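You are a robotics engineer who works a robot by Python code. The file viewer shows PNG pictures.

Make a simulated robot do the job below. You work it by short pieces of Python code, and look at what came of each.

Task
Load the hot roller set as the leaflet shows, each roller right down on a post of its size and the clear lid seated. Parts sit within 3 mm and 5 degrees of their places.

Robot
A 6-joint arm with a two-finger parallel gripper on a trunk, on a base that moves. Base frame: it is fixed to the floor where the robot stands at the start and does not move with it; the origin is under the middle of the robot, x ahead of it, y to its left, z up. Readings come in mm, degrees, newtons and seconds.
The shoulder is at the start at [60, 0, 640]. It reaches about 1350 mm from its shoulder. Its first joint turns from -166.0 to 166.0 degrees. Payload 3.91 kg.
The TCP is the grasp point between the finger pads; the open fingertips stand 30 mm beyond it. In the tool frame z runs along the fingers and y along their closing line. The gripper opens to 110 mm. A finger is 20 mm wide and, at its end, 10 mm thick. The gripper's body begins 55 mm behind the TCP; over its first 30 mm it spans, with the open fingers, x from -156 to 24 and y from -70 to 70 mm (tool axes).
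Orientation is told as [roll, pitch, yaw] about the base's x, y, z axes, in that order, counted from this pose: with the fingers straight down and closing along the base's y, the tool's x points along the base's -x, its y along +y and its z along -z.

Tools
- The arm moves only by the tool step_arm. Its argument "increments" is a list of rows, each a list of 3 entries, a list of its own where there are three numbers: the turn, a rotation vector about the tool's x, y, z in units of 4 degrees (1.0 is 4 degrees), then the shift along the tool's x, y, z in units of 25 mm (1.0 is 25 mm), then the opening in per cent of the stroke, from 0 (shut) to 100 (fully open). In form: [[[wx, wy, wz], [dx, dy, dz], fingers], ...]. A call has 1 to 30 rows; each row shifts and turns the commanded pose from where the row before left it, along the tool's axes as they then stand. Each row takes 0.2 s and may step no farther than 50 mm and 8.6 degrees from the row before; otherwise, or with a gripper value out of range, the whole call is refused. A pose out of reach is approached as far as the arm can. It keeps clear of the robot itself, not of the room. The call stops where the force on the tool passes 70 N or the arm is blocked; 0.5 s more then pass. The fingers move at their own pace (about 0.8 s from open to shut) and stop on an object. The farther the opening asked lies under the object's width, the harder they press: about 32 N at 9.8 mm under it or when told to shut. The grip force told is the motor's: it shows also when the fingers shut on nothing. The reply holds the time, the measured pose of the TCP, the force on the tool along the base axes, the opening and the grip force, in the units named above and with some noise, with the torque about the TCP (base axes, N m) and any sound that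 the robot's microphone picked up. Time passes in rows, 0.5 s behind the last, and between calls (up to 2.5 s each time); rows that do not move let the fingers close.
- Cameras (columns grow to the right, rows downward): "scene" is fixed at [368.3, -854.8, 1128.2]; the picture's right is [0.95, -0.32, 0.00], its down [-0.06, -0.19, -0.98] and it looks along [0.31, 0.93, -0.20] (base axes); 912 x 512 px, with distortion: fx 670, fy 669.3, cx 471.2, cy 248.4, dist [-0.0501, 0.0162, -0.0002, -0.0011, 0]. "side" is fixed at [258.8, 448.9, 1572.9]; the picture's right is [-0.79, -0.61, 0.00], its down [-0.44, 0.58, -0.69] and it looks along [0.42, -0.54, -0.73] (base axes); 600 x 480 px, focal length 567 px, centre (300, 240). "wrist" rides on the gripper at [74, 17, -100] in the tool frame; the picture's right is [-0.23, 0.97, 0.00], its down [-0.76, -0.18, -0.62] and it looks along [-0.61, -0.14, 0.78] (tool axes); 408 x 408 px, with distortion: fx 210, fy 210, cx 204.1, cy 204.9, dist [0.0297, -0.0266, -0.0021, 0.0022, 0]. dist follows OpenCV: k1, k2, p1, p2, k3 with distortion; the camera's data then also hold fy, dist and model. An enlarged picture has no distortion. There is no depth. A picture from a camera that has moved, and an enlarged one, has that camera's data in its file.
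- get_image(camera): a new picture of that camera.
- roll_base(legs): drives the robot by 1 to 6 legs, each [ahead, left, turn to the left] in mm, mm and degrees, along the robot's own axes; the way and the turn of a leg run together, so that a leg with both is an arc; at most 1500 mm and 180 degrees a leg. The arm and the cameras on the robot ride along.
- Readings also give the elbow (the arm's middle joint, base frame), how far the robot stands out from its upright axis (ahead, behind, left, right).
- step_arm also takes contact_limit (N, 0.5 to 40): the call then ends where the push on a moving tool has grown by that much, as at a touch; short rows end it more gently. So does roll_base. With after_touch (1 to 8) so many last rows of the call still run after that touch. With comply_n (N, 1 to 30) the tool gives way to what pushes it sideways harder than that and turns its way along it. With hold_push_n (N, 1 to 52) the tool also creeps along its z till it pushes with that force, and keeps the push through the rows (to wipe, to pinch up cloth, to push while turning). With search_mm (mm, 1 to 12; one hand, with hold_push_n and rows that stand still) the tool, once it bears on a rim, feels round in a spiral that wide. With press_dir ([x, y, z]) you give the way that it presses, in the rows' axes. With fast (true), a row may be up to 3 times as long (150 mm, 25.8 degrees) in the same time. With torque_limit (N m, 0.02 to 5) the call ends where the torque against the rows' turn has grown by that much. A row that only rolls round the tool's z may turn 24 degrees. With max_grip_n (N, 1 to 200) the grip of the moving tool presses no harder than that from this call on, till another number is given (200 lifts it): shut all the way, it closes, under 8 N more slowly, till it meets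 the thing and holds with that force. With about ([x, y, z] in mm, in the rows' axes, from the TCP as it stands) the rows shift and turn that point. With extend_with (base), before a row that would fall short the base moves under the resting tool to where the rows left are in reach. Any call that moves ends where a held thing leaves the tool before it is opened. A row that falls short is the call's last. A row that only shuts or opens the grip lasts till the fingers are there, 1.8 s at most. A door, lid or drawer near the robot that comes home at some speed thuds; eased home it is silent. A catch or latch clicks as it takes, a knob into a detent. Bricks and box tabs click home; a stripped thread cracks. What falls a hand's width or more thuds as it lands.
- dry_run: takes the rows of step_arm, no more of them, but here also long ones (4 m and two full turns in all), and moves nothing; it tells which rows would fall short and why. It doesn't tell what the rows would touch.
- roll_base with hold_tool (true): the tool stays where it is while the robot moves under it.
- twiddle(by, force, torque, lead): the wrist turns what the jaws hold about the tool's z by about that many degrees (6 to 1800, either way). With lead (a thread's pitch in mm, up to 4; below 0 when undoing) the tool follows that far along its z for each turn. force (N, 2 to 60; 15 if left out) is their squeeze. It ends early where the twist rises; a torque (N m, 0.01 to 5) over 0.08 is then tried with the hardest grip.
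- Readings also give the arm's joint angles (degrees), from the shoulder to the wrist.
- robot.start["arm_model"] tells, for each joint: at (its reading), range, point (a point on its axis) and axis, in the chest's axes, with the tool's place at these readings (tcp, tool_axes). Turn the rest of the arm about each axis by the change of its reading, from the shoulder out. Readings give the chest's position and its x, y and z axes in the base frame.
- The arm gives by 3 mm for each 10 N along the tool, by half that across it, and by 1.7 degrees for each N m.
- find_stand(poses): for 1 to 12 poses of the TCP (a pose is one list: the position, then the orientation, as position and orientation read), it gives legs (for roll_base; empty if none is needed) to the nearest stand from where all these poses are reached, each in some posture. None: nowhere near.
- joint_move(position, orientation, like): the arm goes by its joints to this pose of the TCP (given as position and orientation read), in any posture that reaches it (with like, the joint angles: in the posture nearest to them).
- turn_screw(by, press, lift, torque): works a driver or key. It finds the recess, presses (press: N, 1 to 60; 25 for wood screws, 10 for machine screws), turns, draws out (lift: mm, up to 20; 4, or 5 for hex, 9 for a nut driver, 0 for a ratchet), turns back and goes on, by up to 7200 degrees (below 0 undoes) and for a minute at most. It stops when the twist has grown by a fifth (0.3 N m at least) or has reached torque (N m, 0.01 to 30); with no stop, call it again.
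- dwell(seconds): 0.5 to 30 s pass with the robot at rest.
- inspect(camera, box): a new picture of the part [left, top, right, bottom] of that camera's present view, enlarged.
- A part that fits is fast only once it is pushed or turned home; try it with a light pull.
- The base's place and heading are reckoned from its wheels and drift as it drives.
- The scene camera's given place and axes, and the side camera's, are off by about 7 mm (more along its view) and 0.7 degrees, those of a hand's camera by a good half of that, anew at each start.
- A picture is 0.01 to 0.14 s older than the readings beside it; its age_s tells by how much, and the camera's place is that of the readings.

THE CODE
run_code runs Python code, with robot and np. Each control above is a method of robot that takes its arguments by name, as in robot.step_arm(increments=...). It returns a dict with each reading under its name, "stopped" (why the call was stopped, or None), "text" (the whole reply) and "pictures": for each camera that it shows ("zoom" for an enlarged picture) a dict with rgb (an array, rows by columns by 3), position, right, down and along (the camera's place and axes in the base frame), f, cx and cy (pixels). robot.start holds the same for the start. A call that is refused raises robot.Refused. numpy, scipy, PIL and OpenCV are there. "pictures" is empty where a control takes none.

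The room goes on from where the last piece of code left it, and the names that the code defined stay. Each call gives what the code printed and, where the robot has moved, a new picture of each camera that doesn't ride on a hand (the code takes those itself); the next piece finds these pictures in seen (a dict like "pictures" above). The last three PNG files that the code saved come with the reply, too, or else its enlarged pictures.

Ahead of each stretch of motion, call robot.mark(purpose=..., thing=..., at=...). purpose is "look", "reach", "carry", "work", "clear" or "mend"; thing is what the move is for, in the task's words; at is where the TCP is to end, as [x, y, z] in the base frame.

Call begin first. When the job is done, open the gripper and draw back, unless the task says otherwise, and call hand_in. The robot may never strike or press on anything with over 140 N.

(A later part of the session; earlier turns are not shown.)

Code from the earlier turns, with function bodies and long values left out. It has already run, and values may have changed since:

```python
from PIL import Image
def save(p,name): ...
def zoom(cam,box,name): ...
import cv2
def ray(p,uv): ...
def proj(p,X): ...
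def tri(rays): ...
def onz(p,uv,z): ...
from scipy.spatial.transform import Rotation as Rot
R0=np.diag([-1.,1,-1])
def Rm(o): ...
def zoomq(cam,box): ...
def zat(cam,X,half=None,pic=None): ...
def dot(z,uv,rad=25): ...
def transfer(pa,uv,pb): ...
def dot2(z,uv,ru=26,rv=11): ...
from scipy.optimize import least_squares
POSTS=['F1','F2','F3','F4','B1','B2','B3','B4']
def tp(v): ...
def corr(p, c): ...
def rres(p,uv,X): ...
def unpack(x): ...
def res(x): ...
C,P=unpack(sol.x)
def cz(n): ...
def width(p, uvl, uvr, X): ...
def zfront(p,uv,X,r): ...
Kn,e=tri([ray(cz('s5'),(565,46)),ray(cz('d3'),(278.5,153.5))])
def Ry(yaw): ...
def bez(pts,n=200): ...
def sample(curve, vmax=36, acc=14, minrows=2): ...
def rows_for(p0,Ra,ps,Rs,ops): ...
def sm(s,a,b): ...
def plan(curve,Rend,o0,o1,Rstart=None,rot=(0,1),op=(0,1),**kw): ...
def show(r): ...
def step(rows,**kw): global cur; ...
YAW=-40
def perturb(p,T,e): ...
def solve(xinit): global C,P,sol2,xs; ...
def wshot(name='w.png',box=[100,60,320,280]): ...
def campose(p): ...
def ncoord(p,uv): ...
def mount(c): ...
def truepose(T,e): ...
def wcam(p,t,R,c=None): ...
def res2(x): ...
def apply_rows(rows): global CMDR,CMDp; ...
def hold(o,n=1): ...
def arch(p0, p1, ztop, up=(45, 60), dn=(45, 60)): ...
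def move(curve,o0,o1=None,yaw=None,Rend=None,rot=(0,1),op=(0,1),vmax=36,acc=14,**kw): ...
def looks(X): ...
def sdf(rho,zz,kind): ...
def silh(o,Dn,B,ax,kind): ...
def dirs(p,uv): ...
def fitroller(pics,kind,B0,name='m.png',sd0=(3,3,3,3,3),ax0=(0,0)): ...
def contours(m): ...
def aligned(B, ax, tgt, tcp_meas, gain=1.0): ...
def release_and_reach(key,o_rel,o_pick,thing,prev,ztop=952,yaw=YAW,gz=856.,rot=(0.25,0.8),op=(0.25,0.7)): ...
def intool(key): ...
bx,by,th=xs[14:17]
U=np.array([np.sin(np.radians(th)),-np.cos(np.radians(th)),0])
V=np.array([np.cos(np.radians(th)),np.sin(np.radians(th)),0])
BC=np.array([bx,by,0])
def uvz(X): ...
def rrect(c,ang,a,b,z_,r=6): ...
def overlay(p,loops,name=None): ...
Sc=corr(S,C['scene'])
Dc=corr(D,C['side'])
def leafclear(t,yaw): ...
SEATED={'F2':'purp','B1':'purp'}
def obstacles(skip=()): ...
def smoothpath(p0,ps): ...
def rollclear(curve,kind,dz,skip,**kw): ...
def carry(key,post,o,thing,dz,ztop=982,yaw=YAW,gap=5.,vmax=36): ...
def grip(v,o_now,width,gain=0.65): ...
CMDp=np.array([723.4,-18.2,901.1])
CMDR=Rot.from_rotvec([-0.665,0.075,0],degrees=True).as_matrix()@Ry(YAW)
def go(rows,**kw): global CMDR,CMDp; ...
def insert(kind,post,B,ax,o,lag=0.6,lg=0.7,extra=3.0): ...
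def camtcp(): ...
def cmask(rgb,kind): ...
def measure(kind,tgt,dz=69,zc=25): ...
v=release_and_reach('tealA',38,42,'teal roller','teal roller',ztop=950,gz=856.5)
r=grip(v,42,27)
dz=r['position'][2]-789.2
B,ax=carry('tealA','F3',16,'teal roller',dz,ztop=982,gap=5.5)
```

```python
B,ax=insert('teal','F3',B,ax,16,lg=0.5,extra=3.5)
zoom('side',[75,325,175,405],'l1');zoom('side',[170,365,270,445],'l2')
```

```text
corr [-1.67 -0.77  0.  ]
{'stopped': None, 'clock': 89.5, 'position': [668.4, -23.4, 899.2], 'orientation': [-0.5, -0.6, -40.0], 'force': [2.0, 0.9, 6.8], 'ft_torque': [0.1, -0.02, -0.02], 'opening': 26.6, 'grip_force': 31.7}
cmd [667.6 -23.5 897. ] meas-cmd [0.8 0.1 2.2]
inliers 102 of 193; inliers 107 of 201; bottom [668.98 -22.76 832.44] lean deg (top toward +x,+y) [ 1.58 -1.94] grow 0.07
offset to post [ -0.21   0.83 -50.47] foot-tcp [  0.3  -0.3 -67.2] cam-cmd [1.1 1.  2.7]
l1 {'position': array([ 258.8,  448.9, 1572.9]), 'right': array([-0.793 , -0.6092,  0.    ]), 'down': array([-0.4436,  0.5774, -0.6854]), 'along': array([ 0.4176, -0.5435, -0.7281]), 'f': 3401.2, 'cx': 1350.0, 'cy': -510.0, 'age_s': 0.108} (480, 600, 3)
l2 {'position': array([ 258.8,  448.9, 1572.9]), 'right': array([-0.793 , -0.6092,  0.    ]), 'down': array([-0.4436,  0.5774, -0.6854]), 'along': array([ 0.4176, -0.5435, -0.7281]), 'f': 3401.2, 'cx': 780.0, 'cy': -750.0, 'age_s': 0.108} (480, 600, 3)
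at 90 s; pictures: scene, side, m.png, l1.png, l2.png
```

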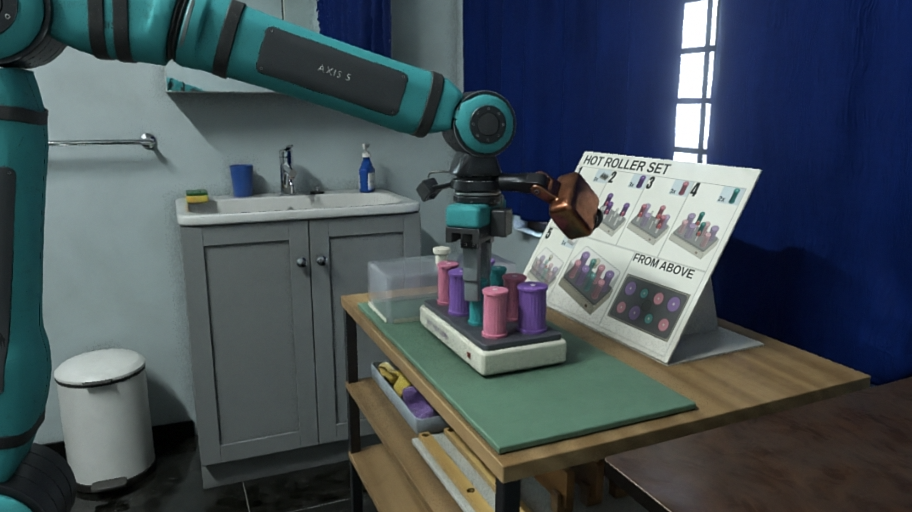

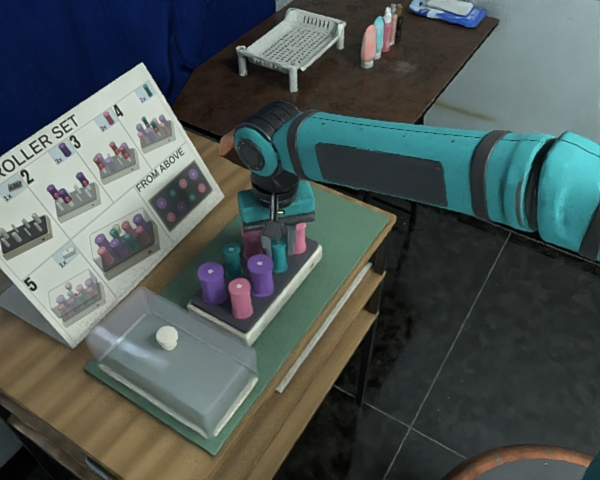

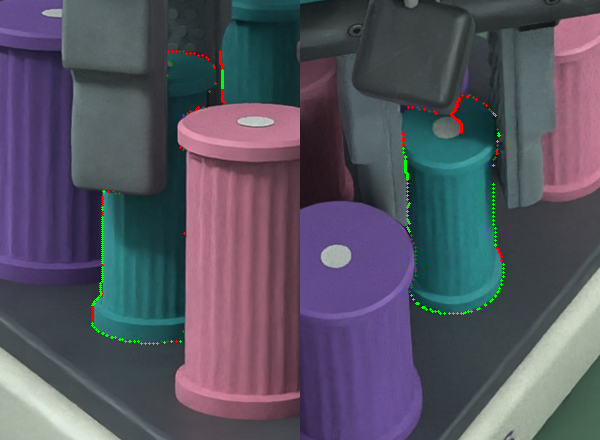

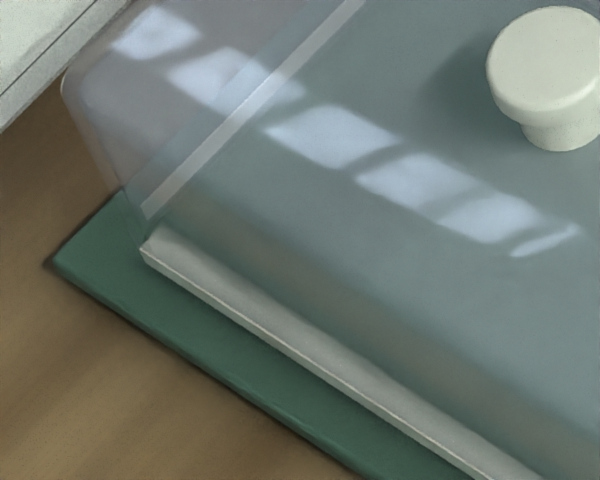

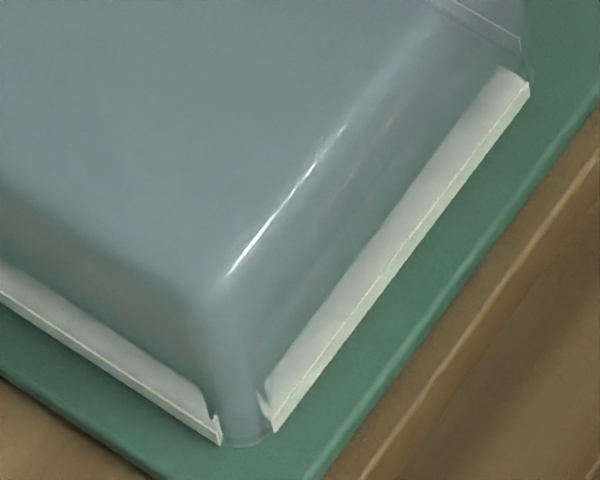

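```python
MAT=789.0
pts={'A+y far':onz(cz('l1'),(143,262),MAT),'A+y near':onz(cz('l2'),(221,445),MAT),'B-x 1':onz(cz('l2'),(273,433),MAT),'B-x 2':onz(cz('l2'),(529,96),MAT),
     'sB1':onz(cz('s5'),(147,372),MAT),'sB2':onz(cz('s5'),(250,472),MAT),'sC':onz(cz('s5'),(291,478),MAT)}
d=pts['A+y far']-pts['A+y near']; LA=np.degrees(np.arctan2(d[1],d[0])); print('angle',LA,np.linalg.norm(d))
d=pts['B-x 1']-pts['B-x 2']; print('angle',np.degrees(np.arctan2(d[1],d[0]))-90,np.linalg.norm(d))
ks=zat('scene',Kn,pic=Sc); kd=zat('side',Kn,pic=Dc)
Kn,e=tri([ray(cz('s5'),(565,46)),ray(cz('d3'),(278.5,153.5))]);print('knob',Kn.round(2),e)
la=np.array([np.cos(np.radians(LA)),np.sin(np.radians(LA)),0]); lb=np.array([-la[1],la[0],0])
for k,X in pts.items(): print(k,X.round(1),round((X-Kn)@la,1),round((X-Kn)@lb,1))
def circ(c,r_,z_): t=np.linspace(0,2*np.pi,48); return np.c_[c[0]+r_*np.cos(t),c[1]+r_*np.sin(t),np.full(48,z_)]
loops=[(circ(Kn,15,Kn[2]-1.2),(255,0,0)),(circ(Kn,15,Kn[2]-8),(0,255,0)),(circ(Kn,11,867),(255,255,0))]
ta=overlay(corr(ks,C['scene']),loops)[150:400,300:600];tb=overlay(corr(kd,C['side']),loops)[130:380,150:450]
Image.fromarray(cv2.resize(np.hstack([ta,tb]),None,fx=2,fy=2,interpolation=cv2.INTER_CUBIC)).save('a.png')
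loops=[(rrect(BC,th+90,112,58,831),(255,0,0)),(rrect(BC,th+90,112,58,825),(255,255,0)),(rrect(BC,th+90,118,64,821),(0,255,255))]
zoom('scene',[440,310,580,385],'s8')
Image.fromarray(np.hstack([overlay(cz('d4'),loops),overlay(cz('d5'),loops)])).save('b.png'); overlay(cz('s8'),loops,'c.png');
```

```text
angle 5.599094280955276 214.65163845747452
angle 5.256179410200431 105.67994329618924
knob [685.06 210.34 891.35] [0.12519827908312064, 0.1251982790831574]
A+y far [786.3 283.3 789. ] 107.9 62.7
A+y near [572.7 262.4 789. ] -106.8 62.7
B-x 1 [564.9 252.6 789. ] -115.5 53.8
B-x 2 [574.6 147.4 789. ] -116.1 -51.8
sB1 [564.7 252.8 789. ] -115.6 54.0
sB2 [575.  147.8 789. ] -115.6 -51.5
sC [584.8 139.1 789. ] -106.7 -61.1
s8 {'position': array([ 368.3, -854.8, 1128.2]), 'right': array([ 0.9476, -0.3193,  0.    ]), 'down': array([-0.0626, -0.1857, -0.9806]), 'along': array([ 0.3131,  0.9293, -0.196 ]), 'f': 4349.4, 'cx': 202.7, 'cy': -389.0, 'age_s': 0.126} (514, 912, 3)
at 90 s; pictures: s8.png, b.png, c.png
```

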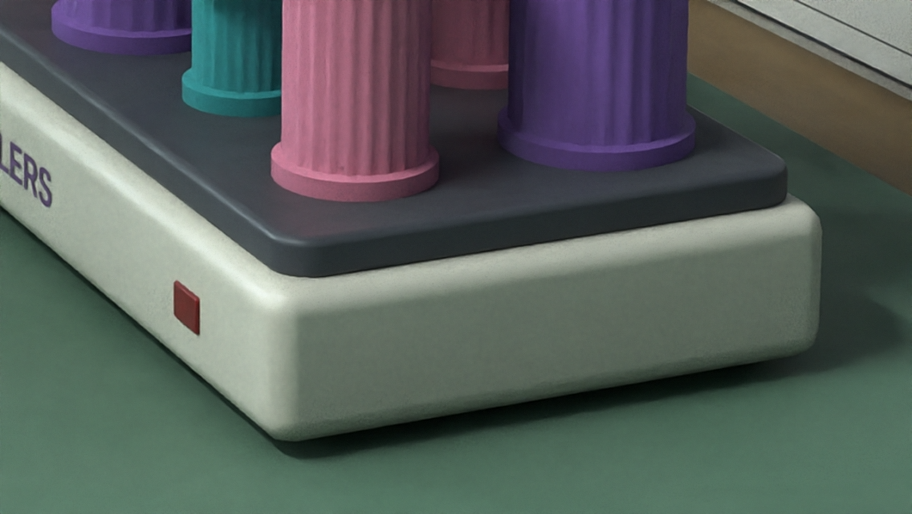

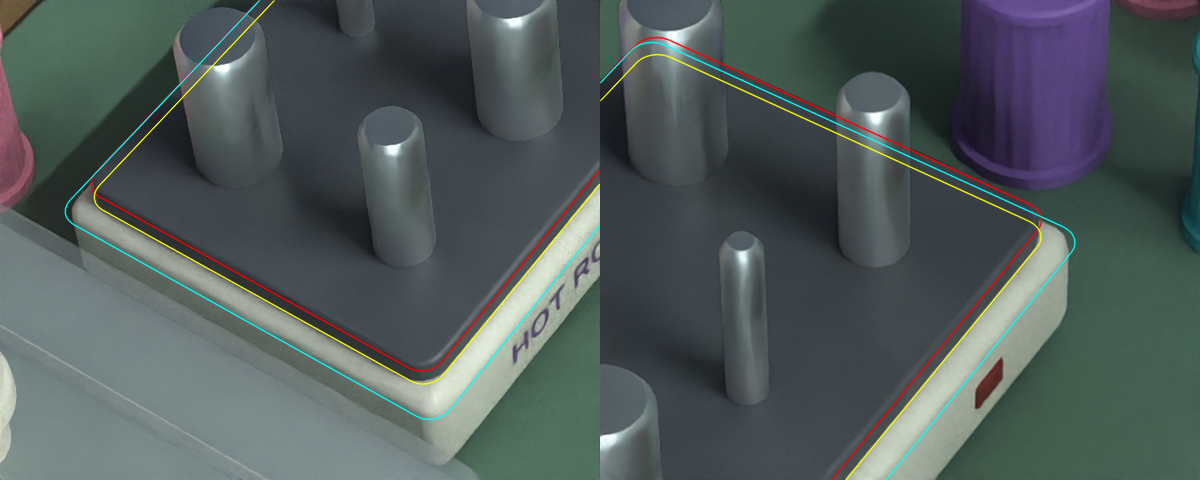

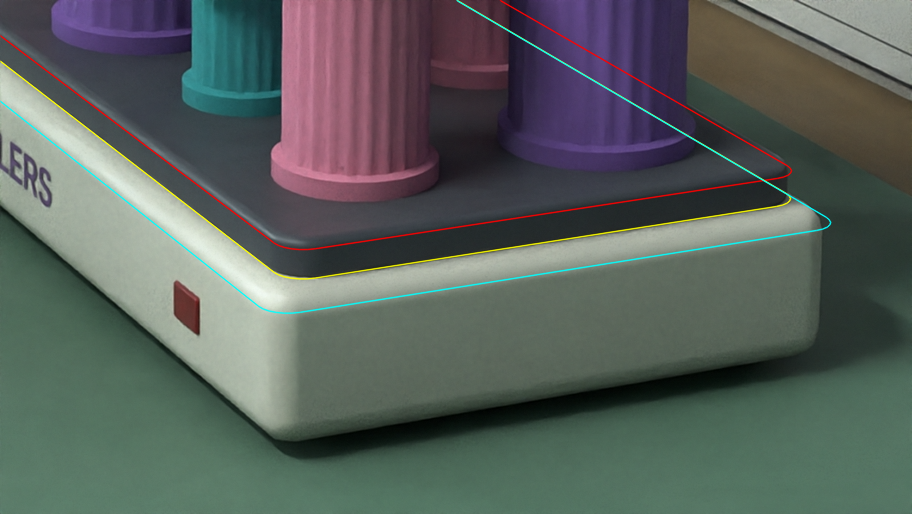

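```python
SEATED['F3']='teal'
robot.mark(purpose='clear',thing='teal roller',at=[float(v_) for v_ in CMDp])
go(hold(38))
goal=np.array([685.2,210.7,901.])
robot.mark(purpose='reach',thing='clear lid',at=[float(v_) for v_ in goal])
r=move(arch(CMDp,goal,950,up=(22,45),dn=(30,50)),38,48,yaw=YAW,op=(0.2,0.7),vmax=34,acc=11)
t,R,q=camtcp()
zz=robot.inspect(camera='wrist',box=[150,125,260,235])['pictures']['zoom']; pw=wcam(zz,t,R)
loops=[(circ(Kn,15,Kn[2]-1.2),(255,0,0)),(circ(Kn,15,Kn[2]-8),(0,255,0))]
tt=overlay(pw,loops); Image.fromarray(cv2.resize(np.hstack([zz['rgb'],tt]),None,fx=1.4,fy=1.4)).save('c.png')
print(t,'knob in tool by readings',(R.T@(Kn-t)).round(1))
loops=[(circ(Kn,15,Kn[2]-1.2),(255,0,0)),(circ(Kn,15,Kn[2]-8),(0,255,0)),(circ(Kn,11,867),(255,255,0))]
ta=overlay(corr(ks,C['scene']),loops)[150:400,300:600];tb=overlay(corr(kd,C['side']),loops)[130:380,150:450]
Image.fromarray(cv2.resize(np.hstack([ta,tb]),None,fx=2,fy=2,interpolation=cv2.INTER_CUBIC)).save('a.png')
```

```text
{'stopped': None, 'clock': 90.5, 'position': [668.5, -23.0, 898.7], 'orientation': [-0.5, -0.5, -40.1], 'force': [0.2, 0.4, 0.5], 'ft_torque': [0.0, -0.02, -0.04], 'opening': 37.4, 'grip_force': 0.0}
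cmd [667.6 -23.5 897. ] meas-cmd [0.9 0.5 1.7]
rows 13
{'stopped': None, 'clock': 93.6, 'position': [685.9, 210.4, 901.7], 'orientation': [-0.2, -0.2, -40.0], 'force': [0.8, 0.9, -1.0], 'ft_torque': [0.04, 0.04, 0.02], 'opening': 47.7, 'grip_force': 0.0}
cmd [685.2 210.7 901. ] meas-cmd [ 0.7 -0.3  0.7]
[685.60924963 210.57313428 901.60617361] knob in tool by readings [ 0.3 -0.5 10.3]
at 94 s; pictures: scene, side, c.png, a.png
```

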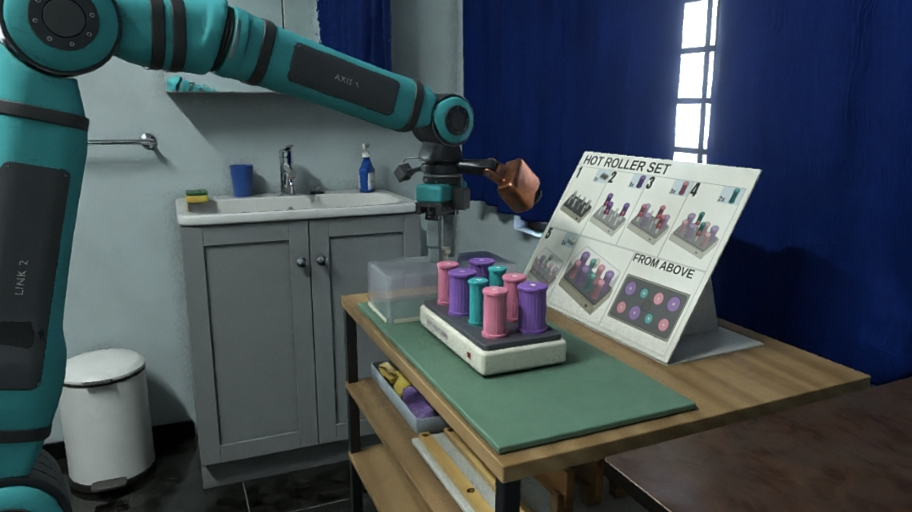

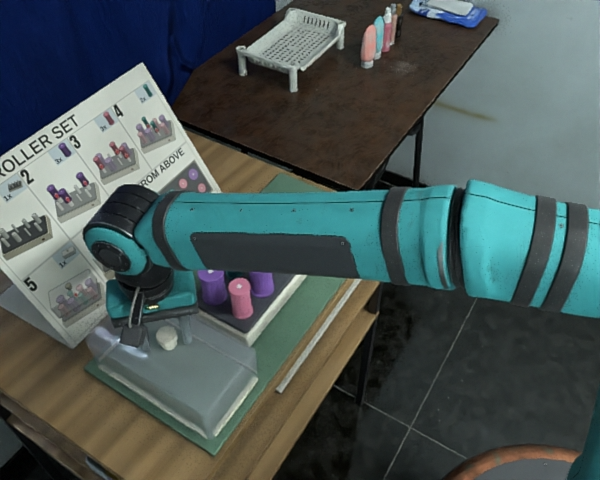

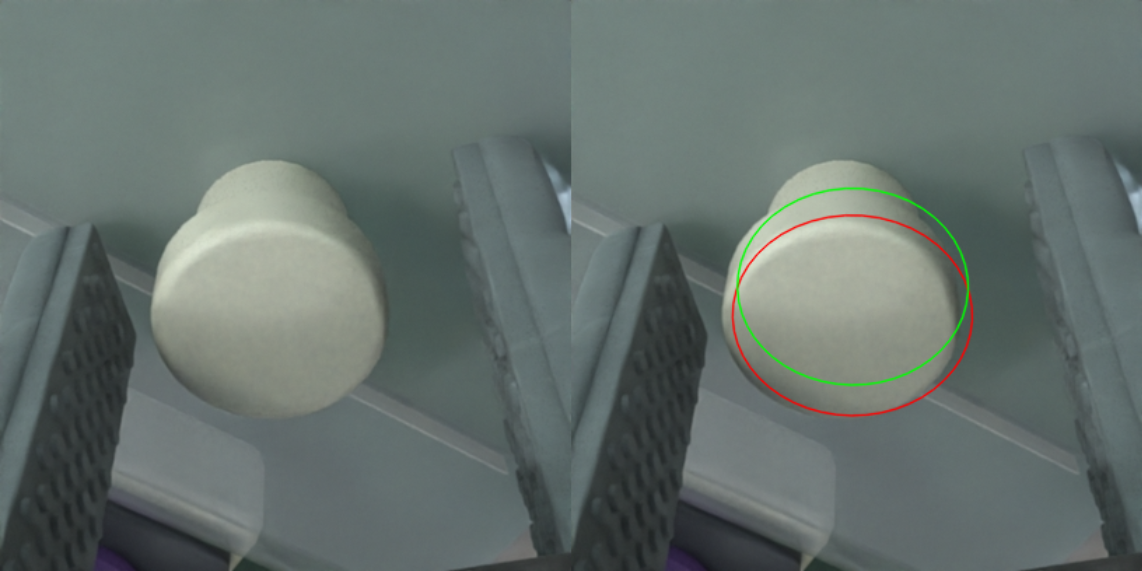

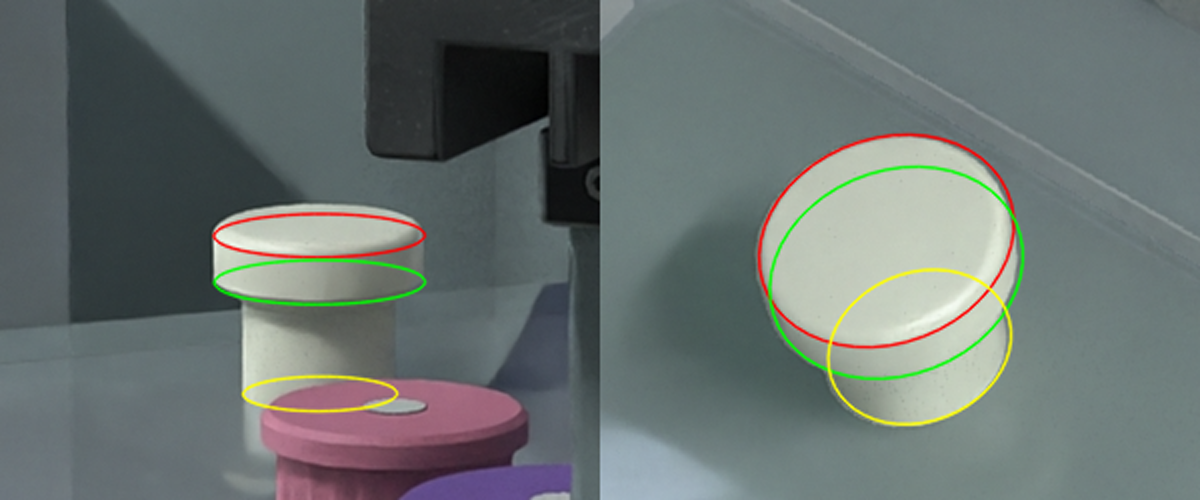

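```python
zz=zoom('scene',[425,248,565,345],'chk'); p=cz('chk')
loops=[]
for k in POSTS:
    loops.append((circ(P[k],4,895.0),(255,255,0)))
    g=proj(p,[*P[k][:2],895.0])
    try:
        c,a=dot2(zz,g,ru=18,rv=7); o,d=ray(p,c); s=((P[k][:2]-o[:2])@d[:2])/(d[:2]@d[:2]); X=o+s*d
        print(k,SEATED[k],a,'top z',X[2].round(1),'side offset',np.linalg.norm(X[:2]-P[k][:2]).round(1))
    except Exception as e: print(k,e)
overlay(p,loops,'chk.png');
```

```text
chk {'position': array([ 368.3, -854.8, 1128.2]), 'right': array([ 0.9476, -0.3193,  0.    ]), 'down': array([-0.0626, -0.1857, -0.9806]), 'along': array([ 0.3131,  0.9293, -0.196 ]), 'f': 3534.9, 'cx': 329.8, 'cy': 2.1, 'age_s': 0.129} (514, 912, 3)
F1 pink 131 top z 895.2 side offset 0.6
F2 purp 158 top z 895.1 side offset 0.7
F3 teal 173 top z 895.2 side offset 0.0
F4 pink 207 top z 895.2 side offset 0.4
B1 purp 133 top z 895.1 side offset 0.6
B2 teal 144 top z 895.2 side offset 0.2
B3 pink 159 top z 895.1 side offset 0.3
B4 purp 208 top z 895.1 side offset 0.6
at 94 s; pictures: chk.png
```

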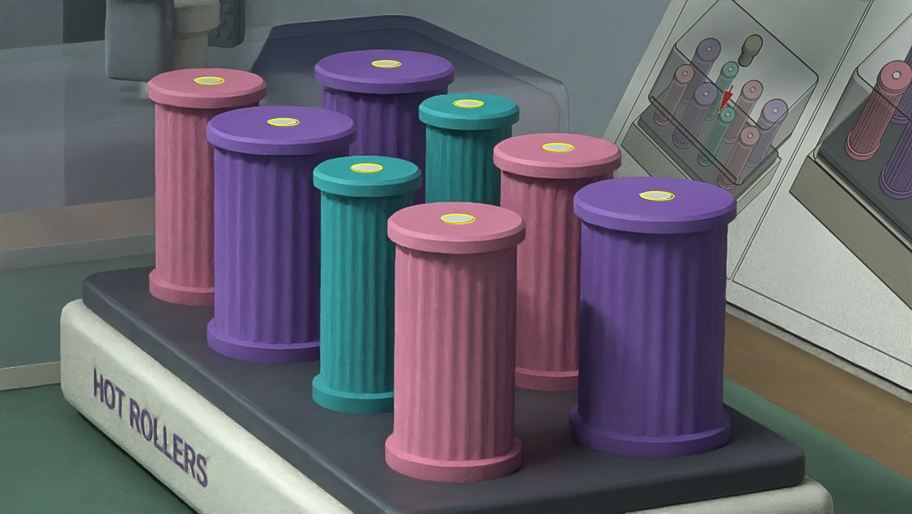

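```python
r=grip(np.array([0.2,-1.8,0]),48,29.5)
assert r['grip_force']>20 and r['opening']>25
tg=np.array(r['position']); LDZ=tg[2]-MAT
goal=np.array([BC[0],BC[1],904+LDZ])
curve=arch(CMDp,goal,1032,up=(28,50),dn=(15,40))
s=np.r_[0,np.cumsum(np.linalg.norm(np.diff(curve,axis=0),axis=1))]
vv=np.array([6,16,24,26,24,20,17]+[15]*12+[13,10,7,3],float); ss=np.cumsum(vv)/vv.sum()*s[-1]
ps=np.array([np.interp(ss,s,curve[:,k]) for k in range(3)]).T
wv=np.array([0]*6+[2,4.5,6.5]+[7.5]*9+[6,4,2,0.5,0],float); yaws=YAW+np.cumsum(wv)/wv.sum()*(90+th-5.5)
print(np.c_[ps,yaws].round(1))
# rim clearance against rollers and base on the way
worst=99
for p_,y_ in zip(ps,yaws):
    rim=rrect(p_,5.5+y_-YAW,116,62,p_[2]-LDZ)
    rim=np.vstack([np.linspace(rim[i],rim[(i+1)%len(rim)],12) for i in range(len(rim))])
    for k,c,r_,zt in obstacles():
        a=np.linalg.norm(rim[:,:2]-c,axis=1).min()-r_; b=rim[0,2]-zt
        worst=min(worst,np.hypot(a,b) if a>0 and b>0 else max(a,b))
print('rim clearance',worst,'leaflet',min(leafclear(p_,y_) for p_,y_ in zip(ps,yaws)))
rows=rows_for(CMDp,CMDR,ps,[Ry(y_) for y_ in yaws],[18.5]*len(ps))
d=robot.dry_run(increments=rows)['text']; print(d)
assert worst>9 and 'every row' in d
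robot.mark(purpose='carry',thing='clear lid',at=[float(BC[0]),float(BC[1]),float(825+LDZ)])
r=go(rows)
zoom('scene',[405,185,605,325],'k1');zoom('side',[165,175,345,345],'k2')
```

```text
{'stopped': None, 'clock': 94.3, 'position': [684.5, 210.9, 903.3], 'orientation': [-0.2, -0.1, -40.0], 'force': [1.2, 0.0, 0.1], 'ft_torque': [0.13, -0.08, 0.04], 'opening': 28.6, 'grip_force': 31.9}
cmd [684.3 209.9 901. ] meas-cmd [0.2 1.  2.3]
[[ 684.3  209.9  906.7  -40. ]
 [ 684.3  209.9  921.8  -40. ]
 [ 684.3  209.9  944.5  -40. ]
 [ 684.3  209.9  969.1  -40. ]
 [ 684.3  209.9  991.8  -40. ]
 [ 684.4  209.1 1010.6  -40. ]
 [ 684.8  199.9 1023.4  -38.1]
 [ 685.5  187.  1029.1  -33.7]
 [ 686.2  173.  1031.4  -27.4]
 [ 686.9  158.9 1032.   -20.2]
 [ 687.6  144.7 1032.   -12.9]
 [ 688.3  130.6 1032.    -5.7]
 [ 689.   116.4 1032.     1.6]
 [ 689.7  102.2 1032.     8.8]
 [ 690.4   88.  1032.    16.1]
 [ 691.1   73.9 1032.    23.3]
 [ 691.8   59.7 1032.    30.6]
 [ 692.5   45.5 1032.    37.8]
 [ 693.2   31.4 1031.4   43.6]
 [ 693.8   19.3 1029.6   47.5]
 [ 694.3   10.5 1026.1   49.4]
 [ 694.5    6.3 1021.1   49.9]
 [ 694.5    5.9 1018.3   49.9]]
rim clearance 16.416413580361304 leaflet 120.6
every row is in reach
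{'stopped': None, 'clock': 99.5, 'position': [692.5, 7.6, 1020.0], 'orientation': [-0.1, 0.0, 49.7], 'force': [0.5, 0.0, -1.7], 'ft_torque': [0.02, -0.01, -0.04], 'opening': 28.6, 'grip_force': 32.1}
cmd [ 694.5    5.9 1018.3] meas-cmd [-2.   1.7  1.7]
k1 {'position': array([ 368.3, -854.8, 1128.2]), 'right': array([ 0.9476, -0.3193,  0.    ]), 'down': array([-0.0626, -0.1857, -0.9806]), 'along': array([ 0.3131,  0.9293, -0.196 ]), 'f': 2448.9, 'cx': 331.5, 'cy': 232.6, 'age_s': 0.112} (514, 912, 3)
k2 {'position': array([ 258.8,  448.9, 1572.9]), 'right': array([-0.793 , -0.6092,  0.    ]), 'down': array([-0.4436,  0.5774, -0.6854]), 'along': array([ 0.4176, -0.5435, -0.7281]), 'f': 1600.6, 'cx': 427.1, 'cy': 183.5, 'age_s': 0.128} (480, 600, 3)
at 99 s; pictures: scene, side, k1.png, k2.png
```

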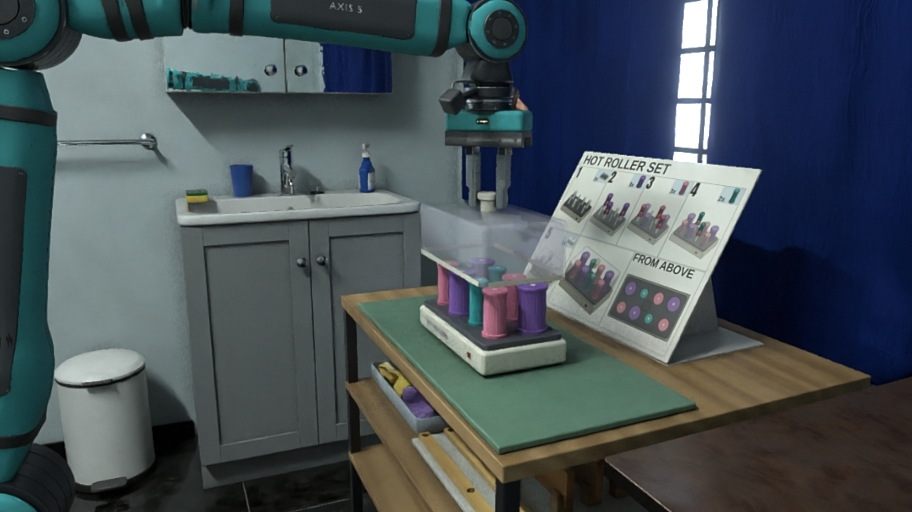

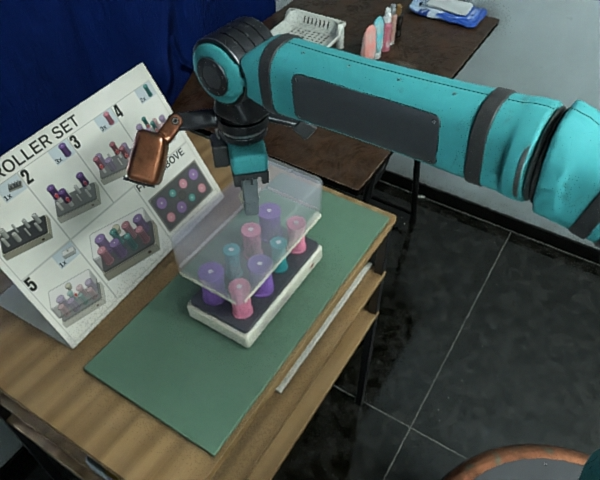

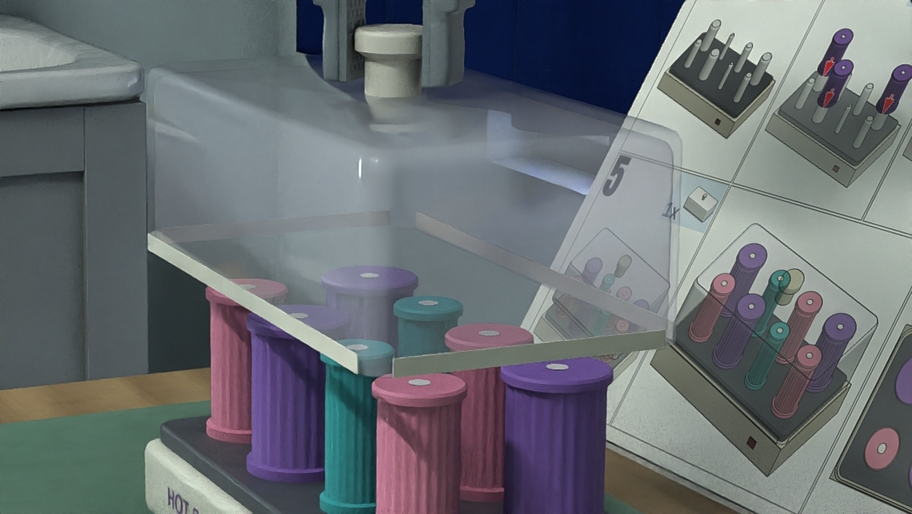

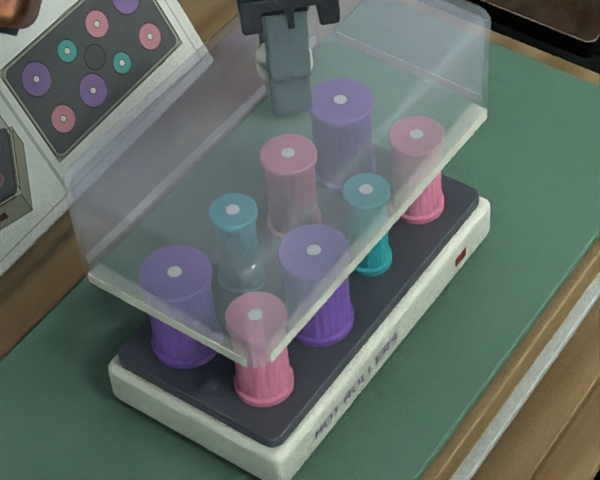

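```python
# strip ends in the base's axes (u to the right end, v to the back)
LP=[('scene',(-107.3,-62)),('scene',(107.3,-62)),('scene',(116,-53)),('scene',(116,53)),('side',(-116,53)),('side',(-116,-53)),('side',(-107.3,-62)),('side',(107.3,-62))]
def lidpt(x,uv):
    Q=Rot.from_rotvec(U*x[3]+V*x[4]+np.array([0,0,x[5]]),degrees=True).as_matrix()
    return BC+U*x[0]+V*x[1]+[0,0,x[2]]+Q@(U*uv[0]+V*uv[1])
def fitlid(ob,x0):
    f=lambda x: np.concatenate([rres(p,c,lidpt(x,uv)) for p,c,uv in ob])
    s_=least_squares(f,x0); print('lid u,v,z, tilt about u, about v, yaw',s_.x.round(2),'rms',np.sqrt((s_.fun**2).mean()).round(2)); return s_.x
k1,k2=cz('k1'),cz('k2')
pix=[(148,247),(358,373),(394,376),(666,347),(88,279),(246,367),(273,362),(487,119)]
xl=fitlid([(k1 if cam=='scene' else k2,c,uv) for (cam,uv),c in zip(LP,pix)],[0,0,905,0,0,0])
def lidtiles(x):
    out=[];tiles=[]
    for cam,uv in LP:
        X=lidpt(x,uv); p=corr(zat(cam,X,pic=Sc if cam=='scene' else Dc),C[cam]); g=proj(p,X); c=np.round(g).astype(int)
        t=cv2.resize(p['rgb'][c[1]-40:c[1]+40,c[0]-40:c[0]+40],None,fx=3,fy=3,interpolation=cv2.INTER_CUBIC)
        t=np.clip((t.astype(float)-t.mean())*1.5+120,0,255).astype(np.uint8)
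        cv2.drawMarker(t,(121,121),(255,0,0),cv2.MARKER_CROSS,7,1)
        tiles.append(t); out.append((p,c,uv))
    Image.fromarray(np.vstack([np.hstack(tiles[:4]),np.hstack(tiles[4:])])).save('m.png'); return out
LT=lidtiles(xl)
```

```text
lid u,v,z, tilt about u, about v, yaw [-2.9500e+00  1.7000e-01  9.0837e+02  3.3000e-01  3.2000e-01 -4.5000e-01] rms 0.49
at 99 s; pictures: m.png
```

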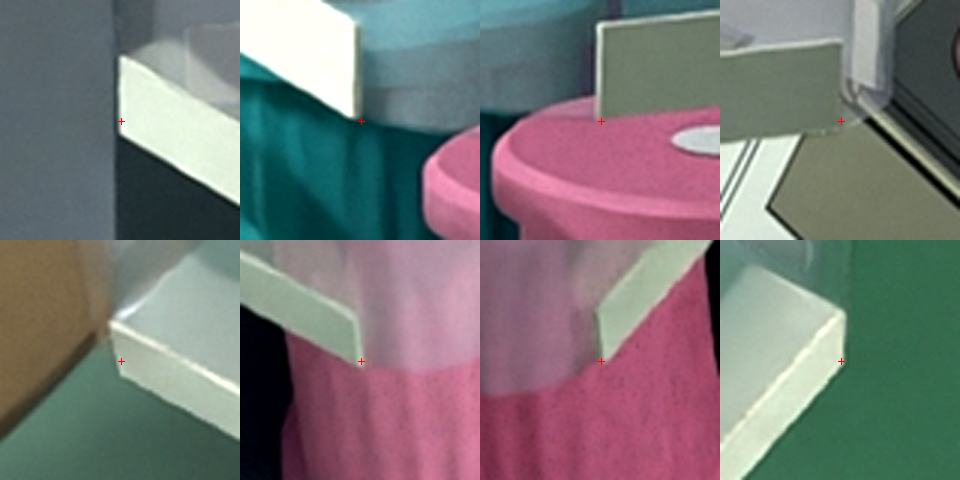

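```python
def refit(LT,loc_,x0):
    return fitlid([(p,c+(np.array(l)-121)/3,uv) for (p,c,uv),l in zip(LT,loc_)],x0)
xl=refit(LT,[(119,133),(117,119),(120,119),(122,130),(119,135),(121,125),(123,122),(123,122)],xl)
t,R,q=camtcp(); print('tcp',t.round(1),'in base axes',uvz(t),'cmd',uvz(CMDp),Rot.from_matrix(R@R0.T).as_euler('xyz',degrees=True).round(2))
```

```text
lid u,v,z, tilt about u, about v, yaw [-2.9600e+00  1.7000e-01  9.0763e+02 -6.0000e-02  1.1000e-01 -4.8000e-01] rms 0.18
tcp [ 693.1    7.9 1019.8] in base axes [  -2.2   -1.2 1019.8] cmd [   0.    -0.  1018.3] [-0.06 -0.08 49.66]
at 99 s; pictures: none, as the robot has not moved
```

```python
dxy=U*1.6+V*(-0.9)
goal=CMDp+dxy+[0,0,-70.5]
curve=bez([CMDp,CMDp+dxy+[0,0,-6],goal+[0,0,30],goal])
r=move(curve,18.5,yaw=49.9+0.42,rot=(0,0.4),vmax=14,acc=5)
t,R,q=camtcp(); print('tcp',uvz(t),'cmd',uvz(CMDp),Rot.from_matrix(R@R0.T).as_euler('xyz',degrees=True).round(2))
xg=np.array([0,0,t[2]-112.2,0,0,0.]); print(xg)
LT=lidtiles(xg)
```

```text
rows 8
{'stopped': None, 'clock': 101.4, 'position': [693.1, 6.1, 949.8], 'orientation': [-0.1, 0.0, 50.1], 'force': [0.1, 0.5, -1.2], 'ft_torque': [0.02, 0.0, -0.04], 'opening': 28.6, 'grip_force': 32.0}
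cmd [693.7   4.2 947.8] meas-cmd [-0.6  1.9  2. ]
tcp [-2.000e-01 -1.500e+00  9.498e+02] cmd [ 1.600e+00 -9.000e-01  9.478e+02] [-4.000e-02  3.000e-02  5.006e+01]
[  0.           0.         837.58608452   0.           0.
   0.        ]
at 101 s; pictures: scene, side, m.png
```

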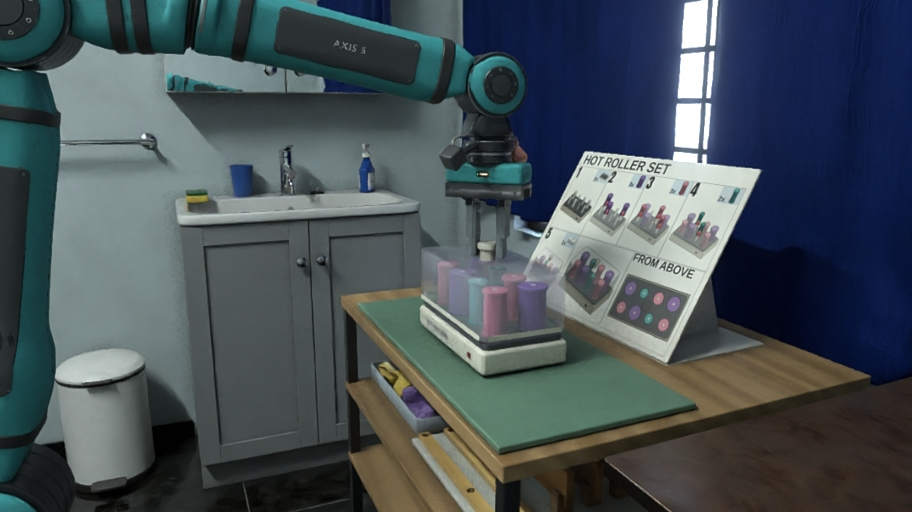

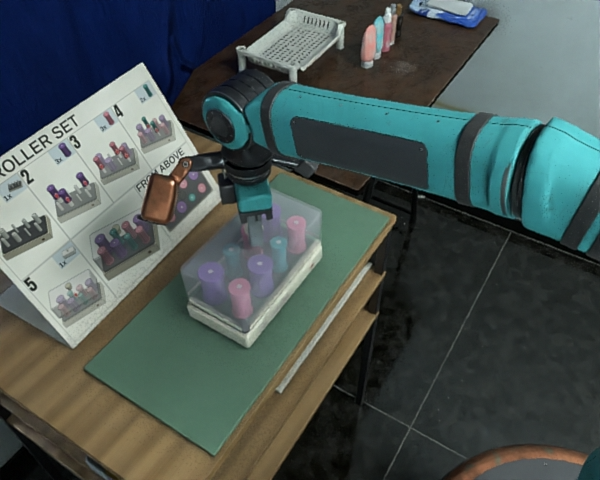

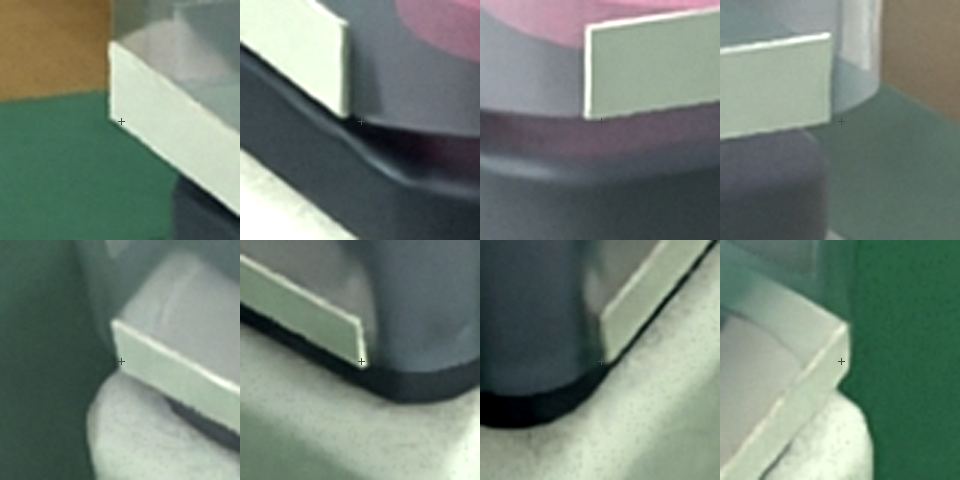

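```python
xl=refit(LT,[(111,118),(105,118),(107,119),(110,122),(119,131),(124,127),(126,123),(128,131)],xg)
```

```text
lid u,v,z, tilt about u, about v, yaw [-5.9000e-01 -8.3000e-01  8.3762e+02 -9.0000e-02  8.0000e-02 -2.0000e-02] rms 0.18
at 101 s; pictures: none, as the robot has not moved
```

```python
p1=CMDp+V*0.5+U*0.0
ps=[p1+[0,0,-d] for d in (1.5,4,7,10,12.5,15)]
r=go(rows_for(CMDp,CMDR,ps,[CMDR]*len(ps),[18.5]*len(ps)),contact_limit=9)
xg=np.array([0,0,825,0,0,0.])
LT=lidtiles(xg)
zoom('scene',[410,280,580,385],'k3');
```

```text
{'stopped': None, 'clock': 102.9, 'position': [693.2, 3.9, 937.3], 'orientation': [-0.2, 0.0, 50.1], 'force': [0.9, -1.0, 6.9], 'ft_torque': [-0.11, -0.13, 0.0], 'opening': 28.6, 'grip_force': 32.4}
cmd [694.2   4.3 932.8] meas-cmd [-1.  -0.4  4.5]
k3 {'position': array([ 368.3, -854.8, 1128.2]), 'right': array([ 0.9476, -0.3193,  0.    ]), 'down': array([-0.0626, -0.1857, -0.9806]), 'along': array([ 0.3131,  0.9293, -0.196 ]), 'f': 3260.6, 'cx': 339.2, 'cy': -154.2, 'age_s': 0.129} (514, 912, 3)
at 103 s; pictures: scene, side, m.png, k3.png
```

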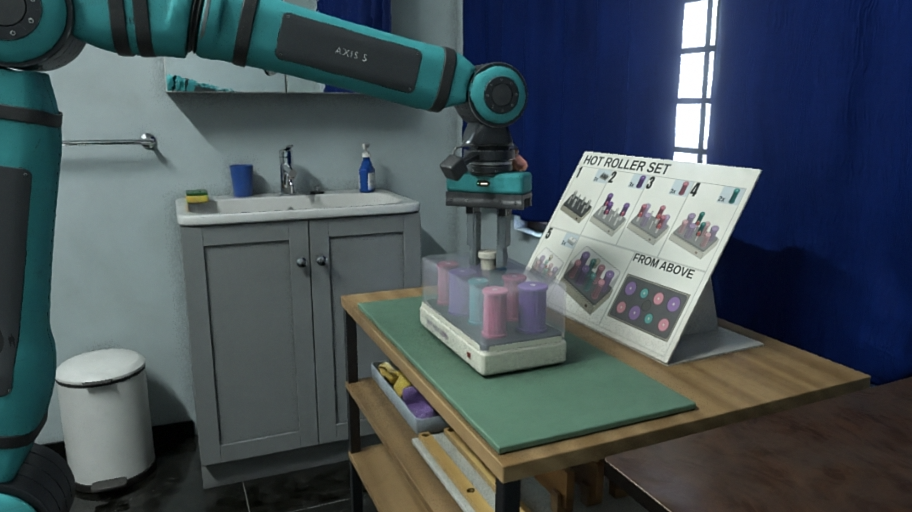

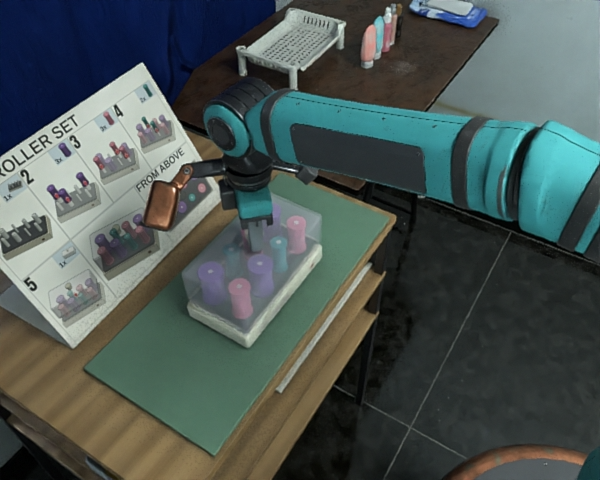

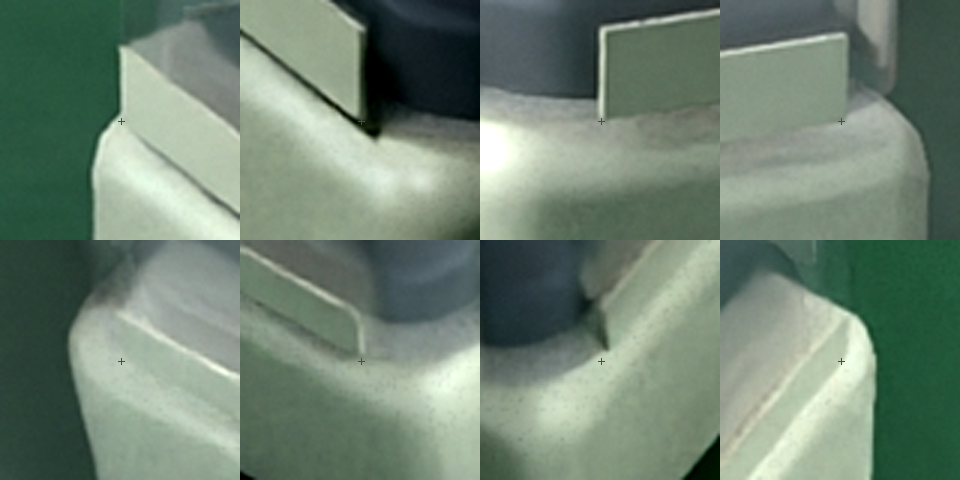

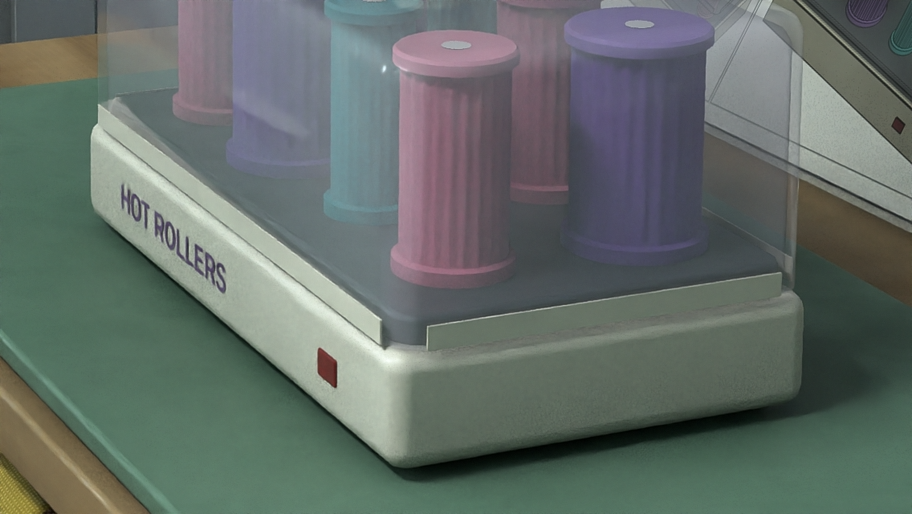

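```python
xl=refit(LT,[(121,122),(121,119),(121,119),(127,121),(122,118),(122,115),(127,111),(129,120)],xg)
goal=CMDp+[-70,0,130]
robot.mark(purpose='clear',thing='clear lid',at=[float(v_) for v_ in goal])
go(hold(46))
curve=bez([CMDp,CMDp+[0,0,60],CMDp+[0,0,100],goal])
r=move(curve,46,110,op=(0.1,0.9),vmax=30,acc=10)
LT=lidtiles(np.array([0,0,825,0,0,0.]))
zoom('scene',[405,240,585,385],'f1');zoom('side',[165,190,345,355],'f2');
```

```text
lid u,v,z, tilt about u, about v, yaw [ 5.5000e-01 -8.0000e-02  8.2518e+02 -4.0000e-02 -3.0000e-02 -6.0000e-02] rms 0.23
{'stopped': None, 'clock': 104.3, 'position': [693.1, 3.7, 937.1], 'orientation': [-0.1, 0.0, 50.1], 'force': [-0.1, -0.4, 0.5], 'ft_torque': [0.0, 0.03, 0.0], 'opening': 45.9, 'grip_force': 0.1}
cmd [694.2   4.3 932.8] meas-cmd [-1.1 -0.6  4.3]
rows 9
{'stopped': None, 'clock': 106.5, 'position': [625.0, 5.5, 1063.7], 'orientation': [-0.1, 0.0, 50.1], 'force': [0.2, 0.5, -0.2], 'ft_torque': [0.02, 0.01, 0.0], 'opening': 109.7, 'grip_force': 0.1}
cmd [ 624.2    4.3 1062.8] meas-cmd [0.8 1.2 0.9]
f1 {'position': array([ 368.3, -854.8, 1128.2]), 'right': array([ 0.9476, -0.3193,  0.    ]), 'down': array([-0.0626, -0.1857, -0.9806]), 'along': array([ 0.3131,  0.9293, -0.196 ]), 'f': 2361.4, 'cx': 371.4, 'cy': 29.7, 'age_s': 0.112} (514, 912, 3)
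f2 {'position': array([ 258.8,  448.9, 1572.9]), 'right': array([-0.793 , -0.6092,  0.    ]), 'down': array([-0.4436,  0.5774, -0.6854]), 'along': array([ 0.4176, -0.5435, -0.7281]), 'f': 1649.1, 'cx': 430.9, 'cy': 145.5, 'age_s': 0.128} (480, 600, 3)
at 106 s; pictures: scene, side, m.png, f1.png, f2.png
```

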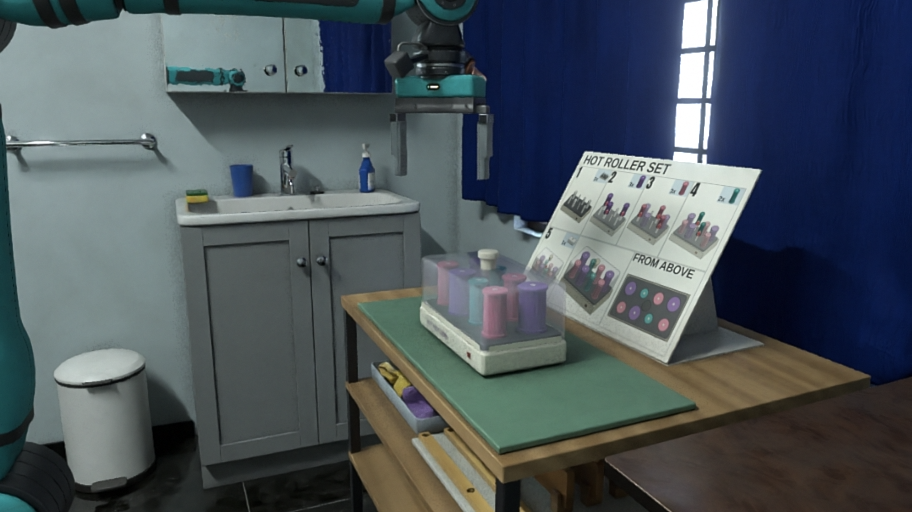

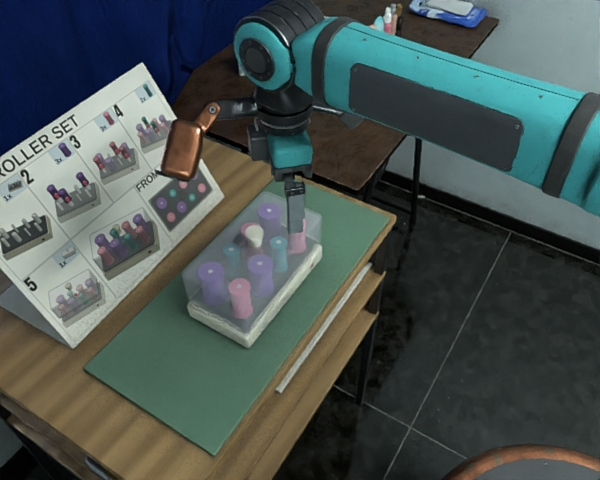

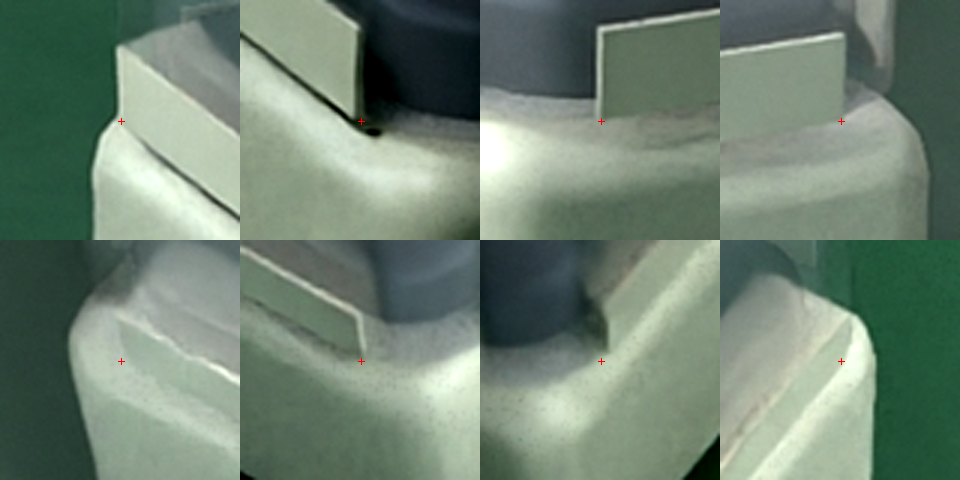

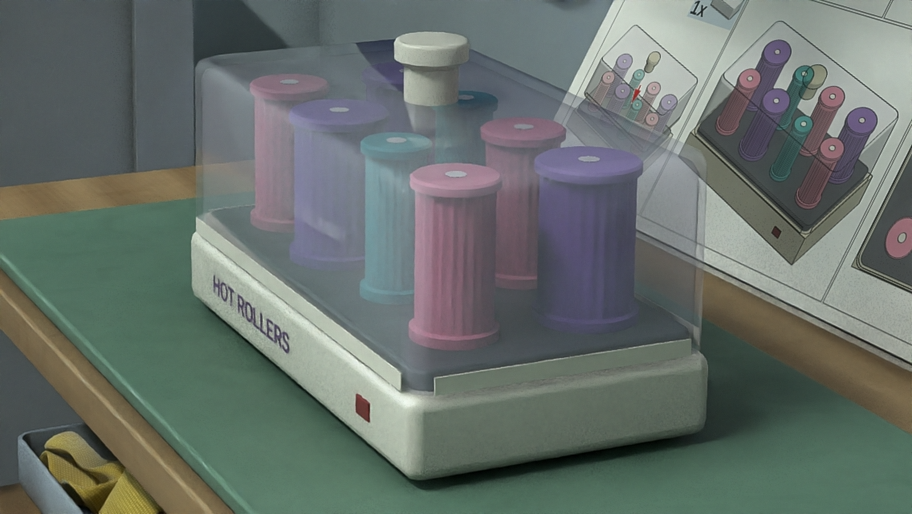

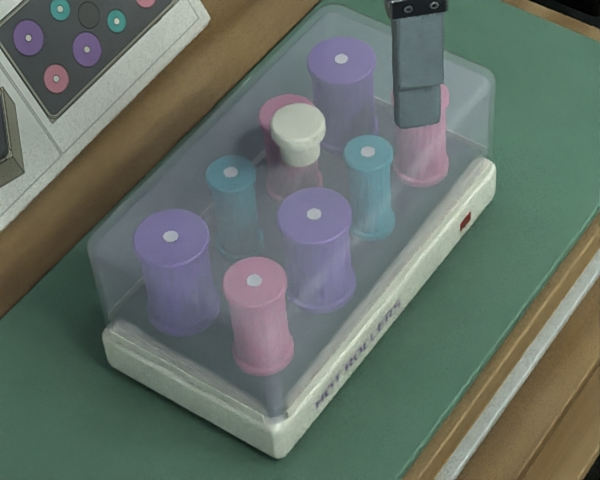

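Request:
hand_in()

```text
Handed in.
```

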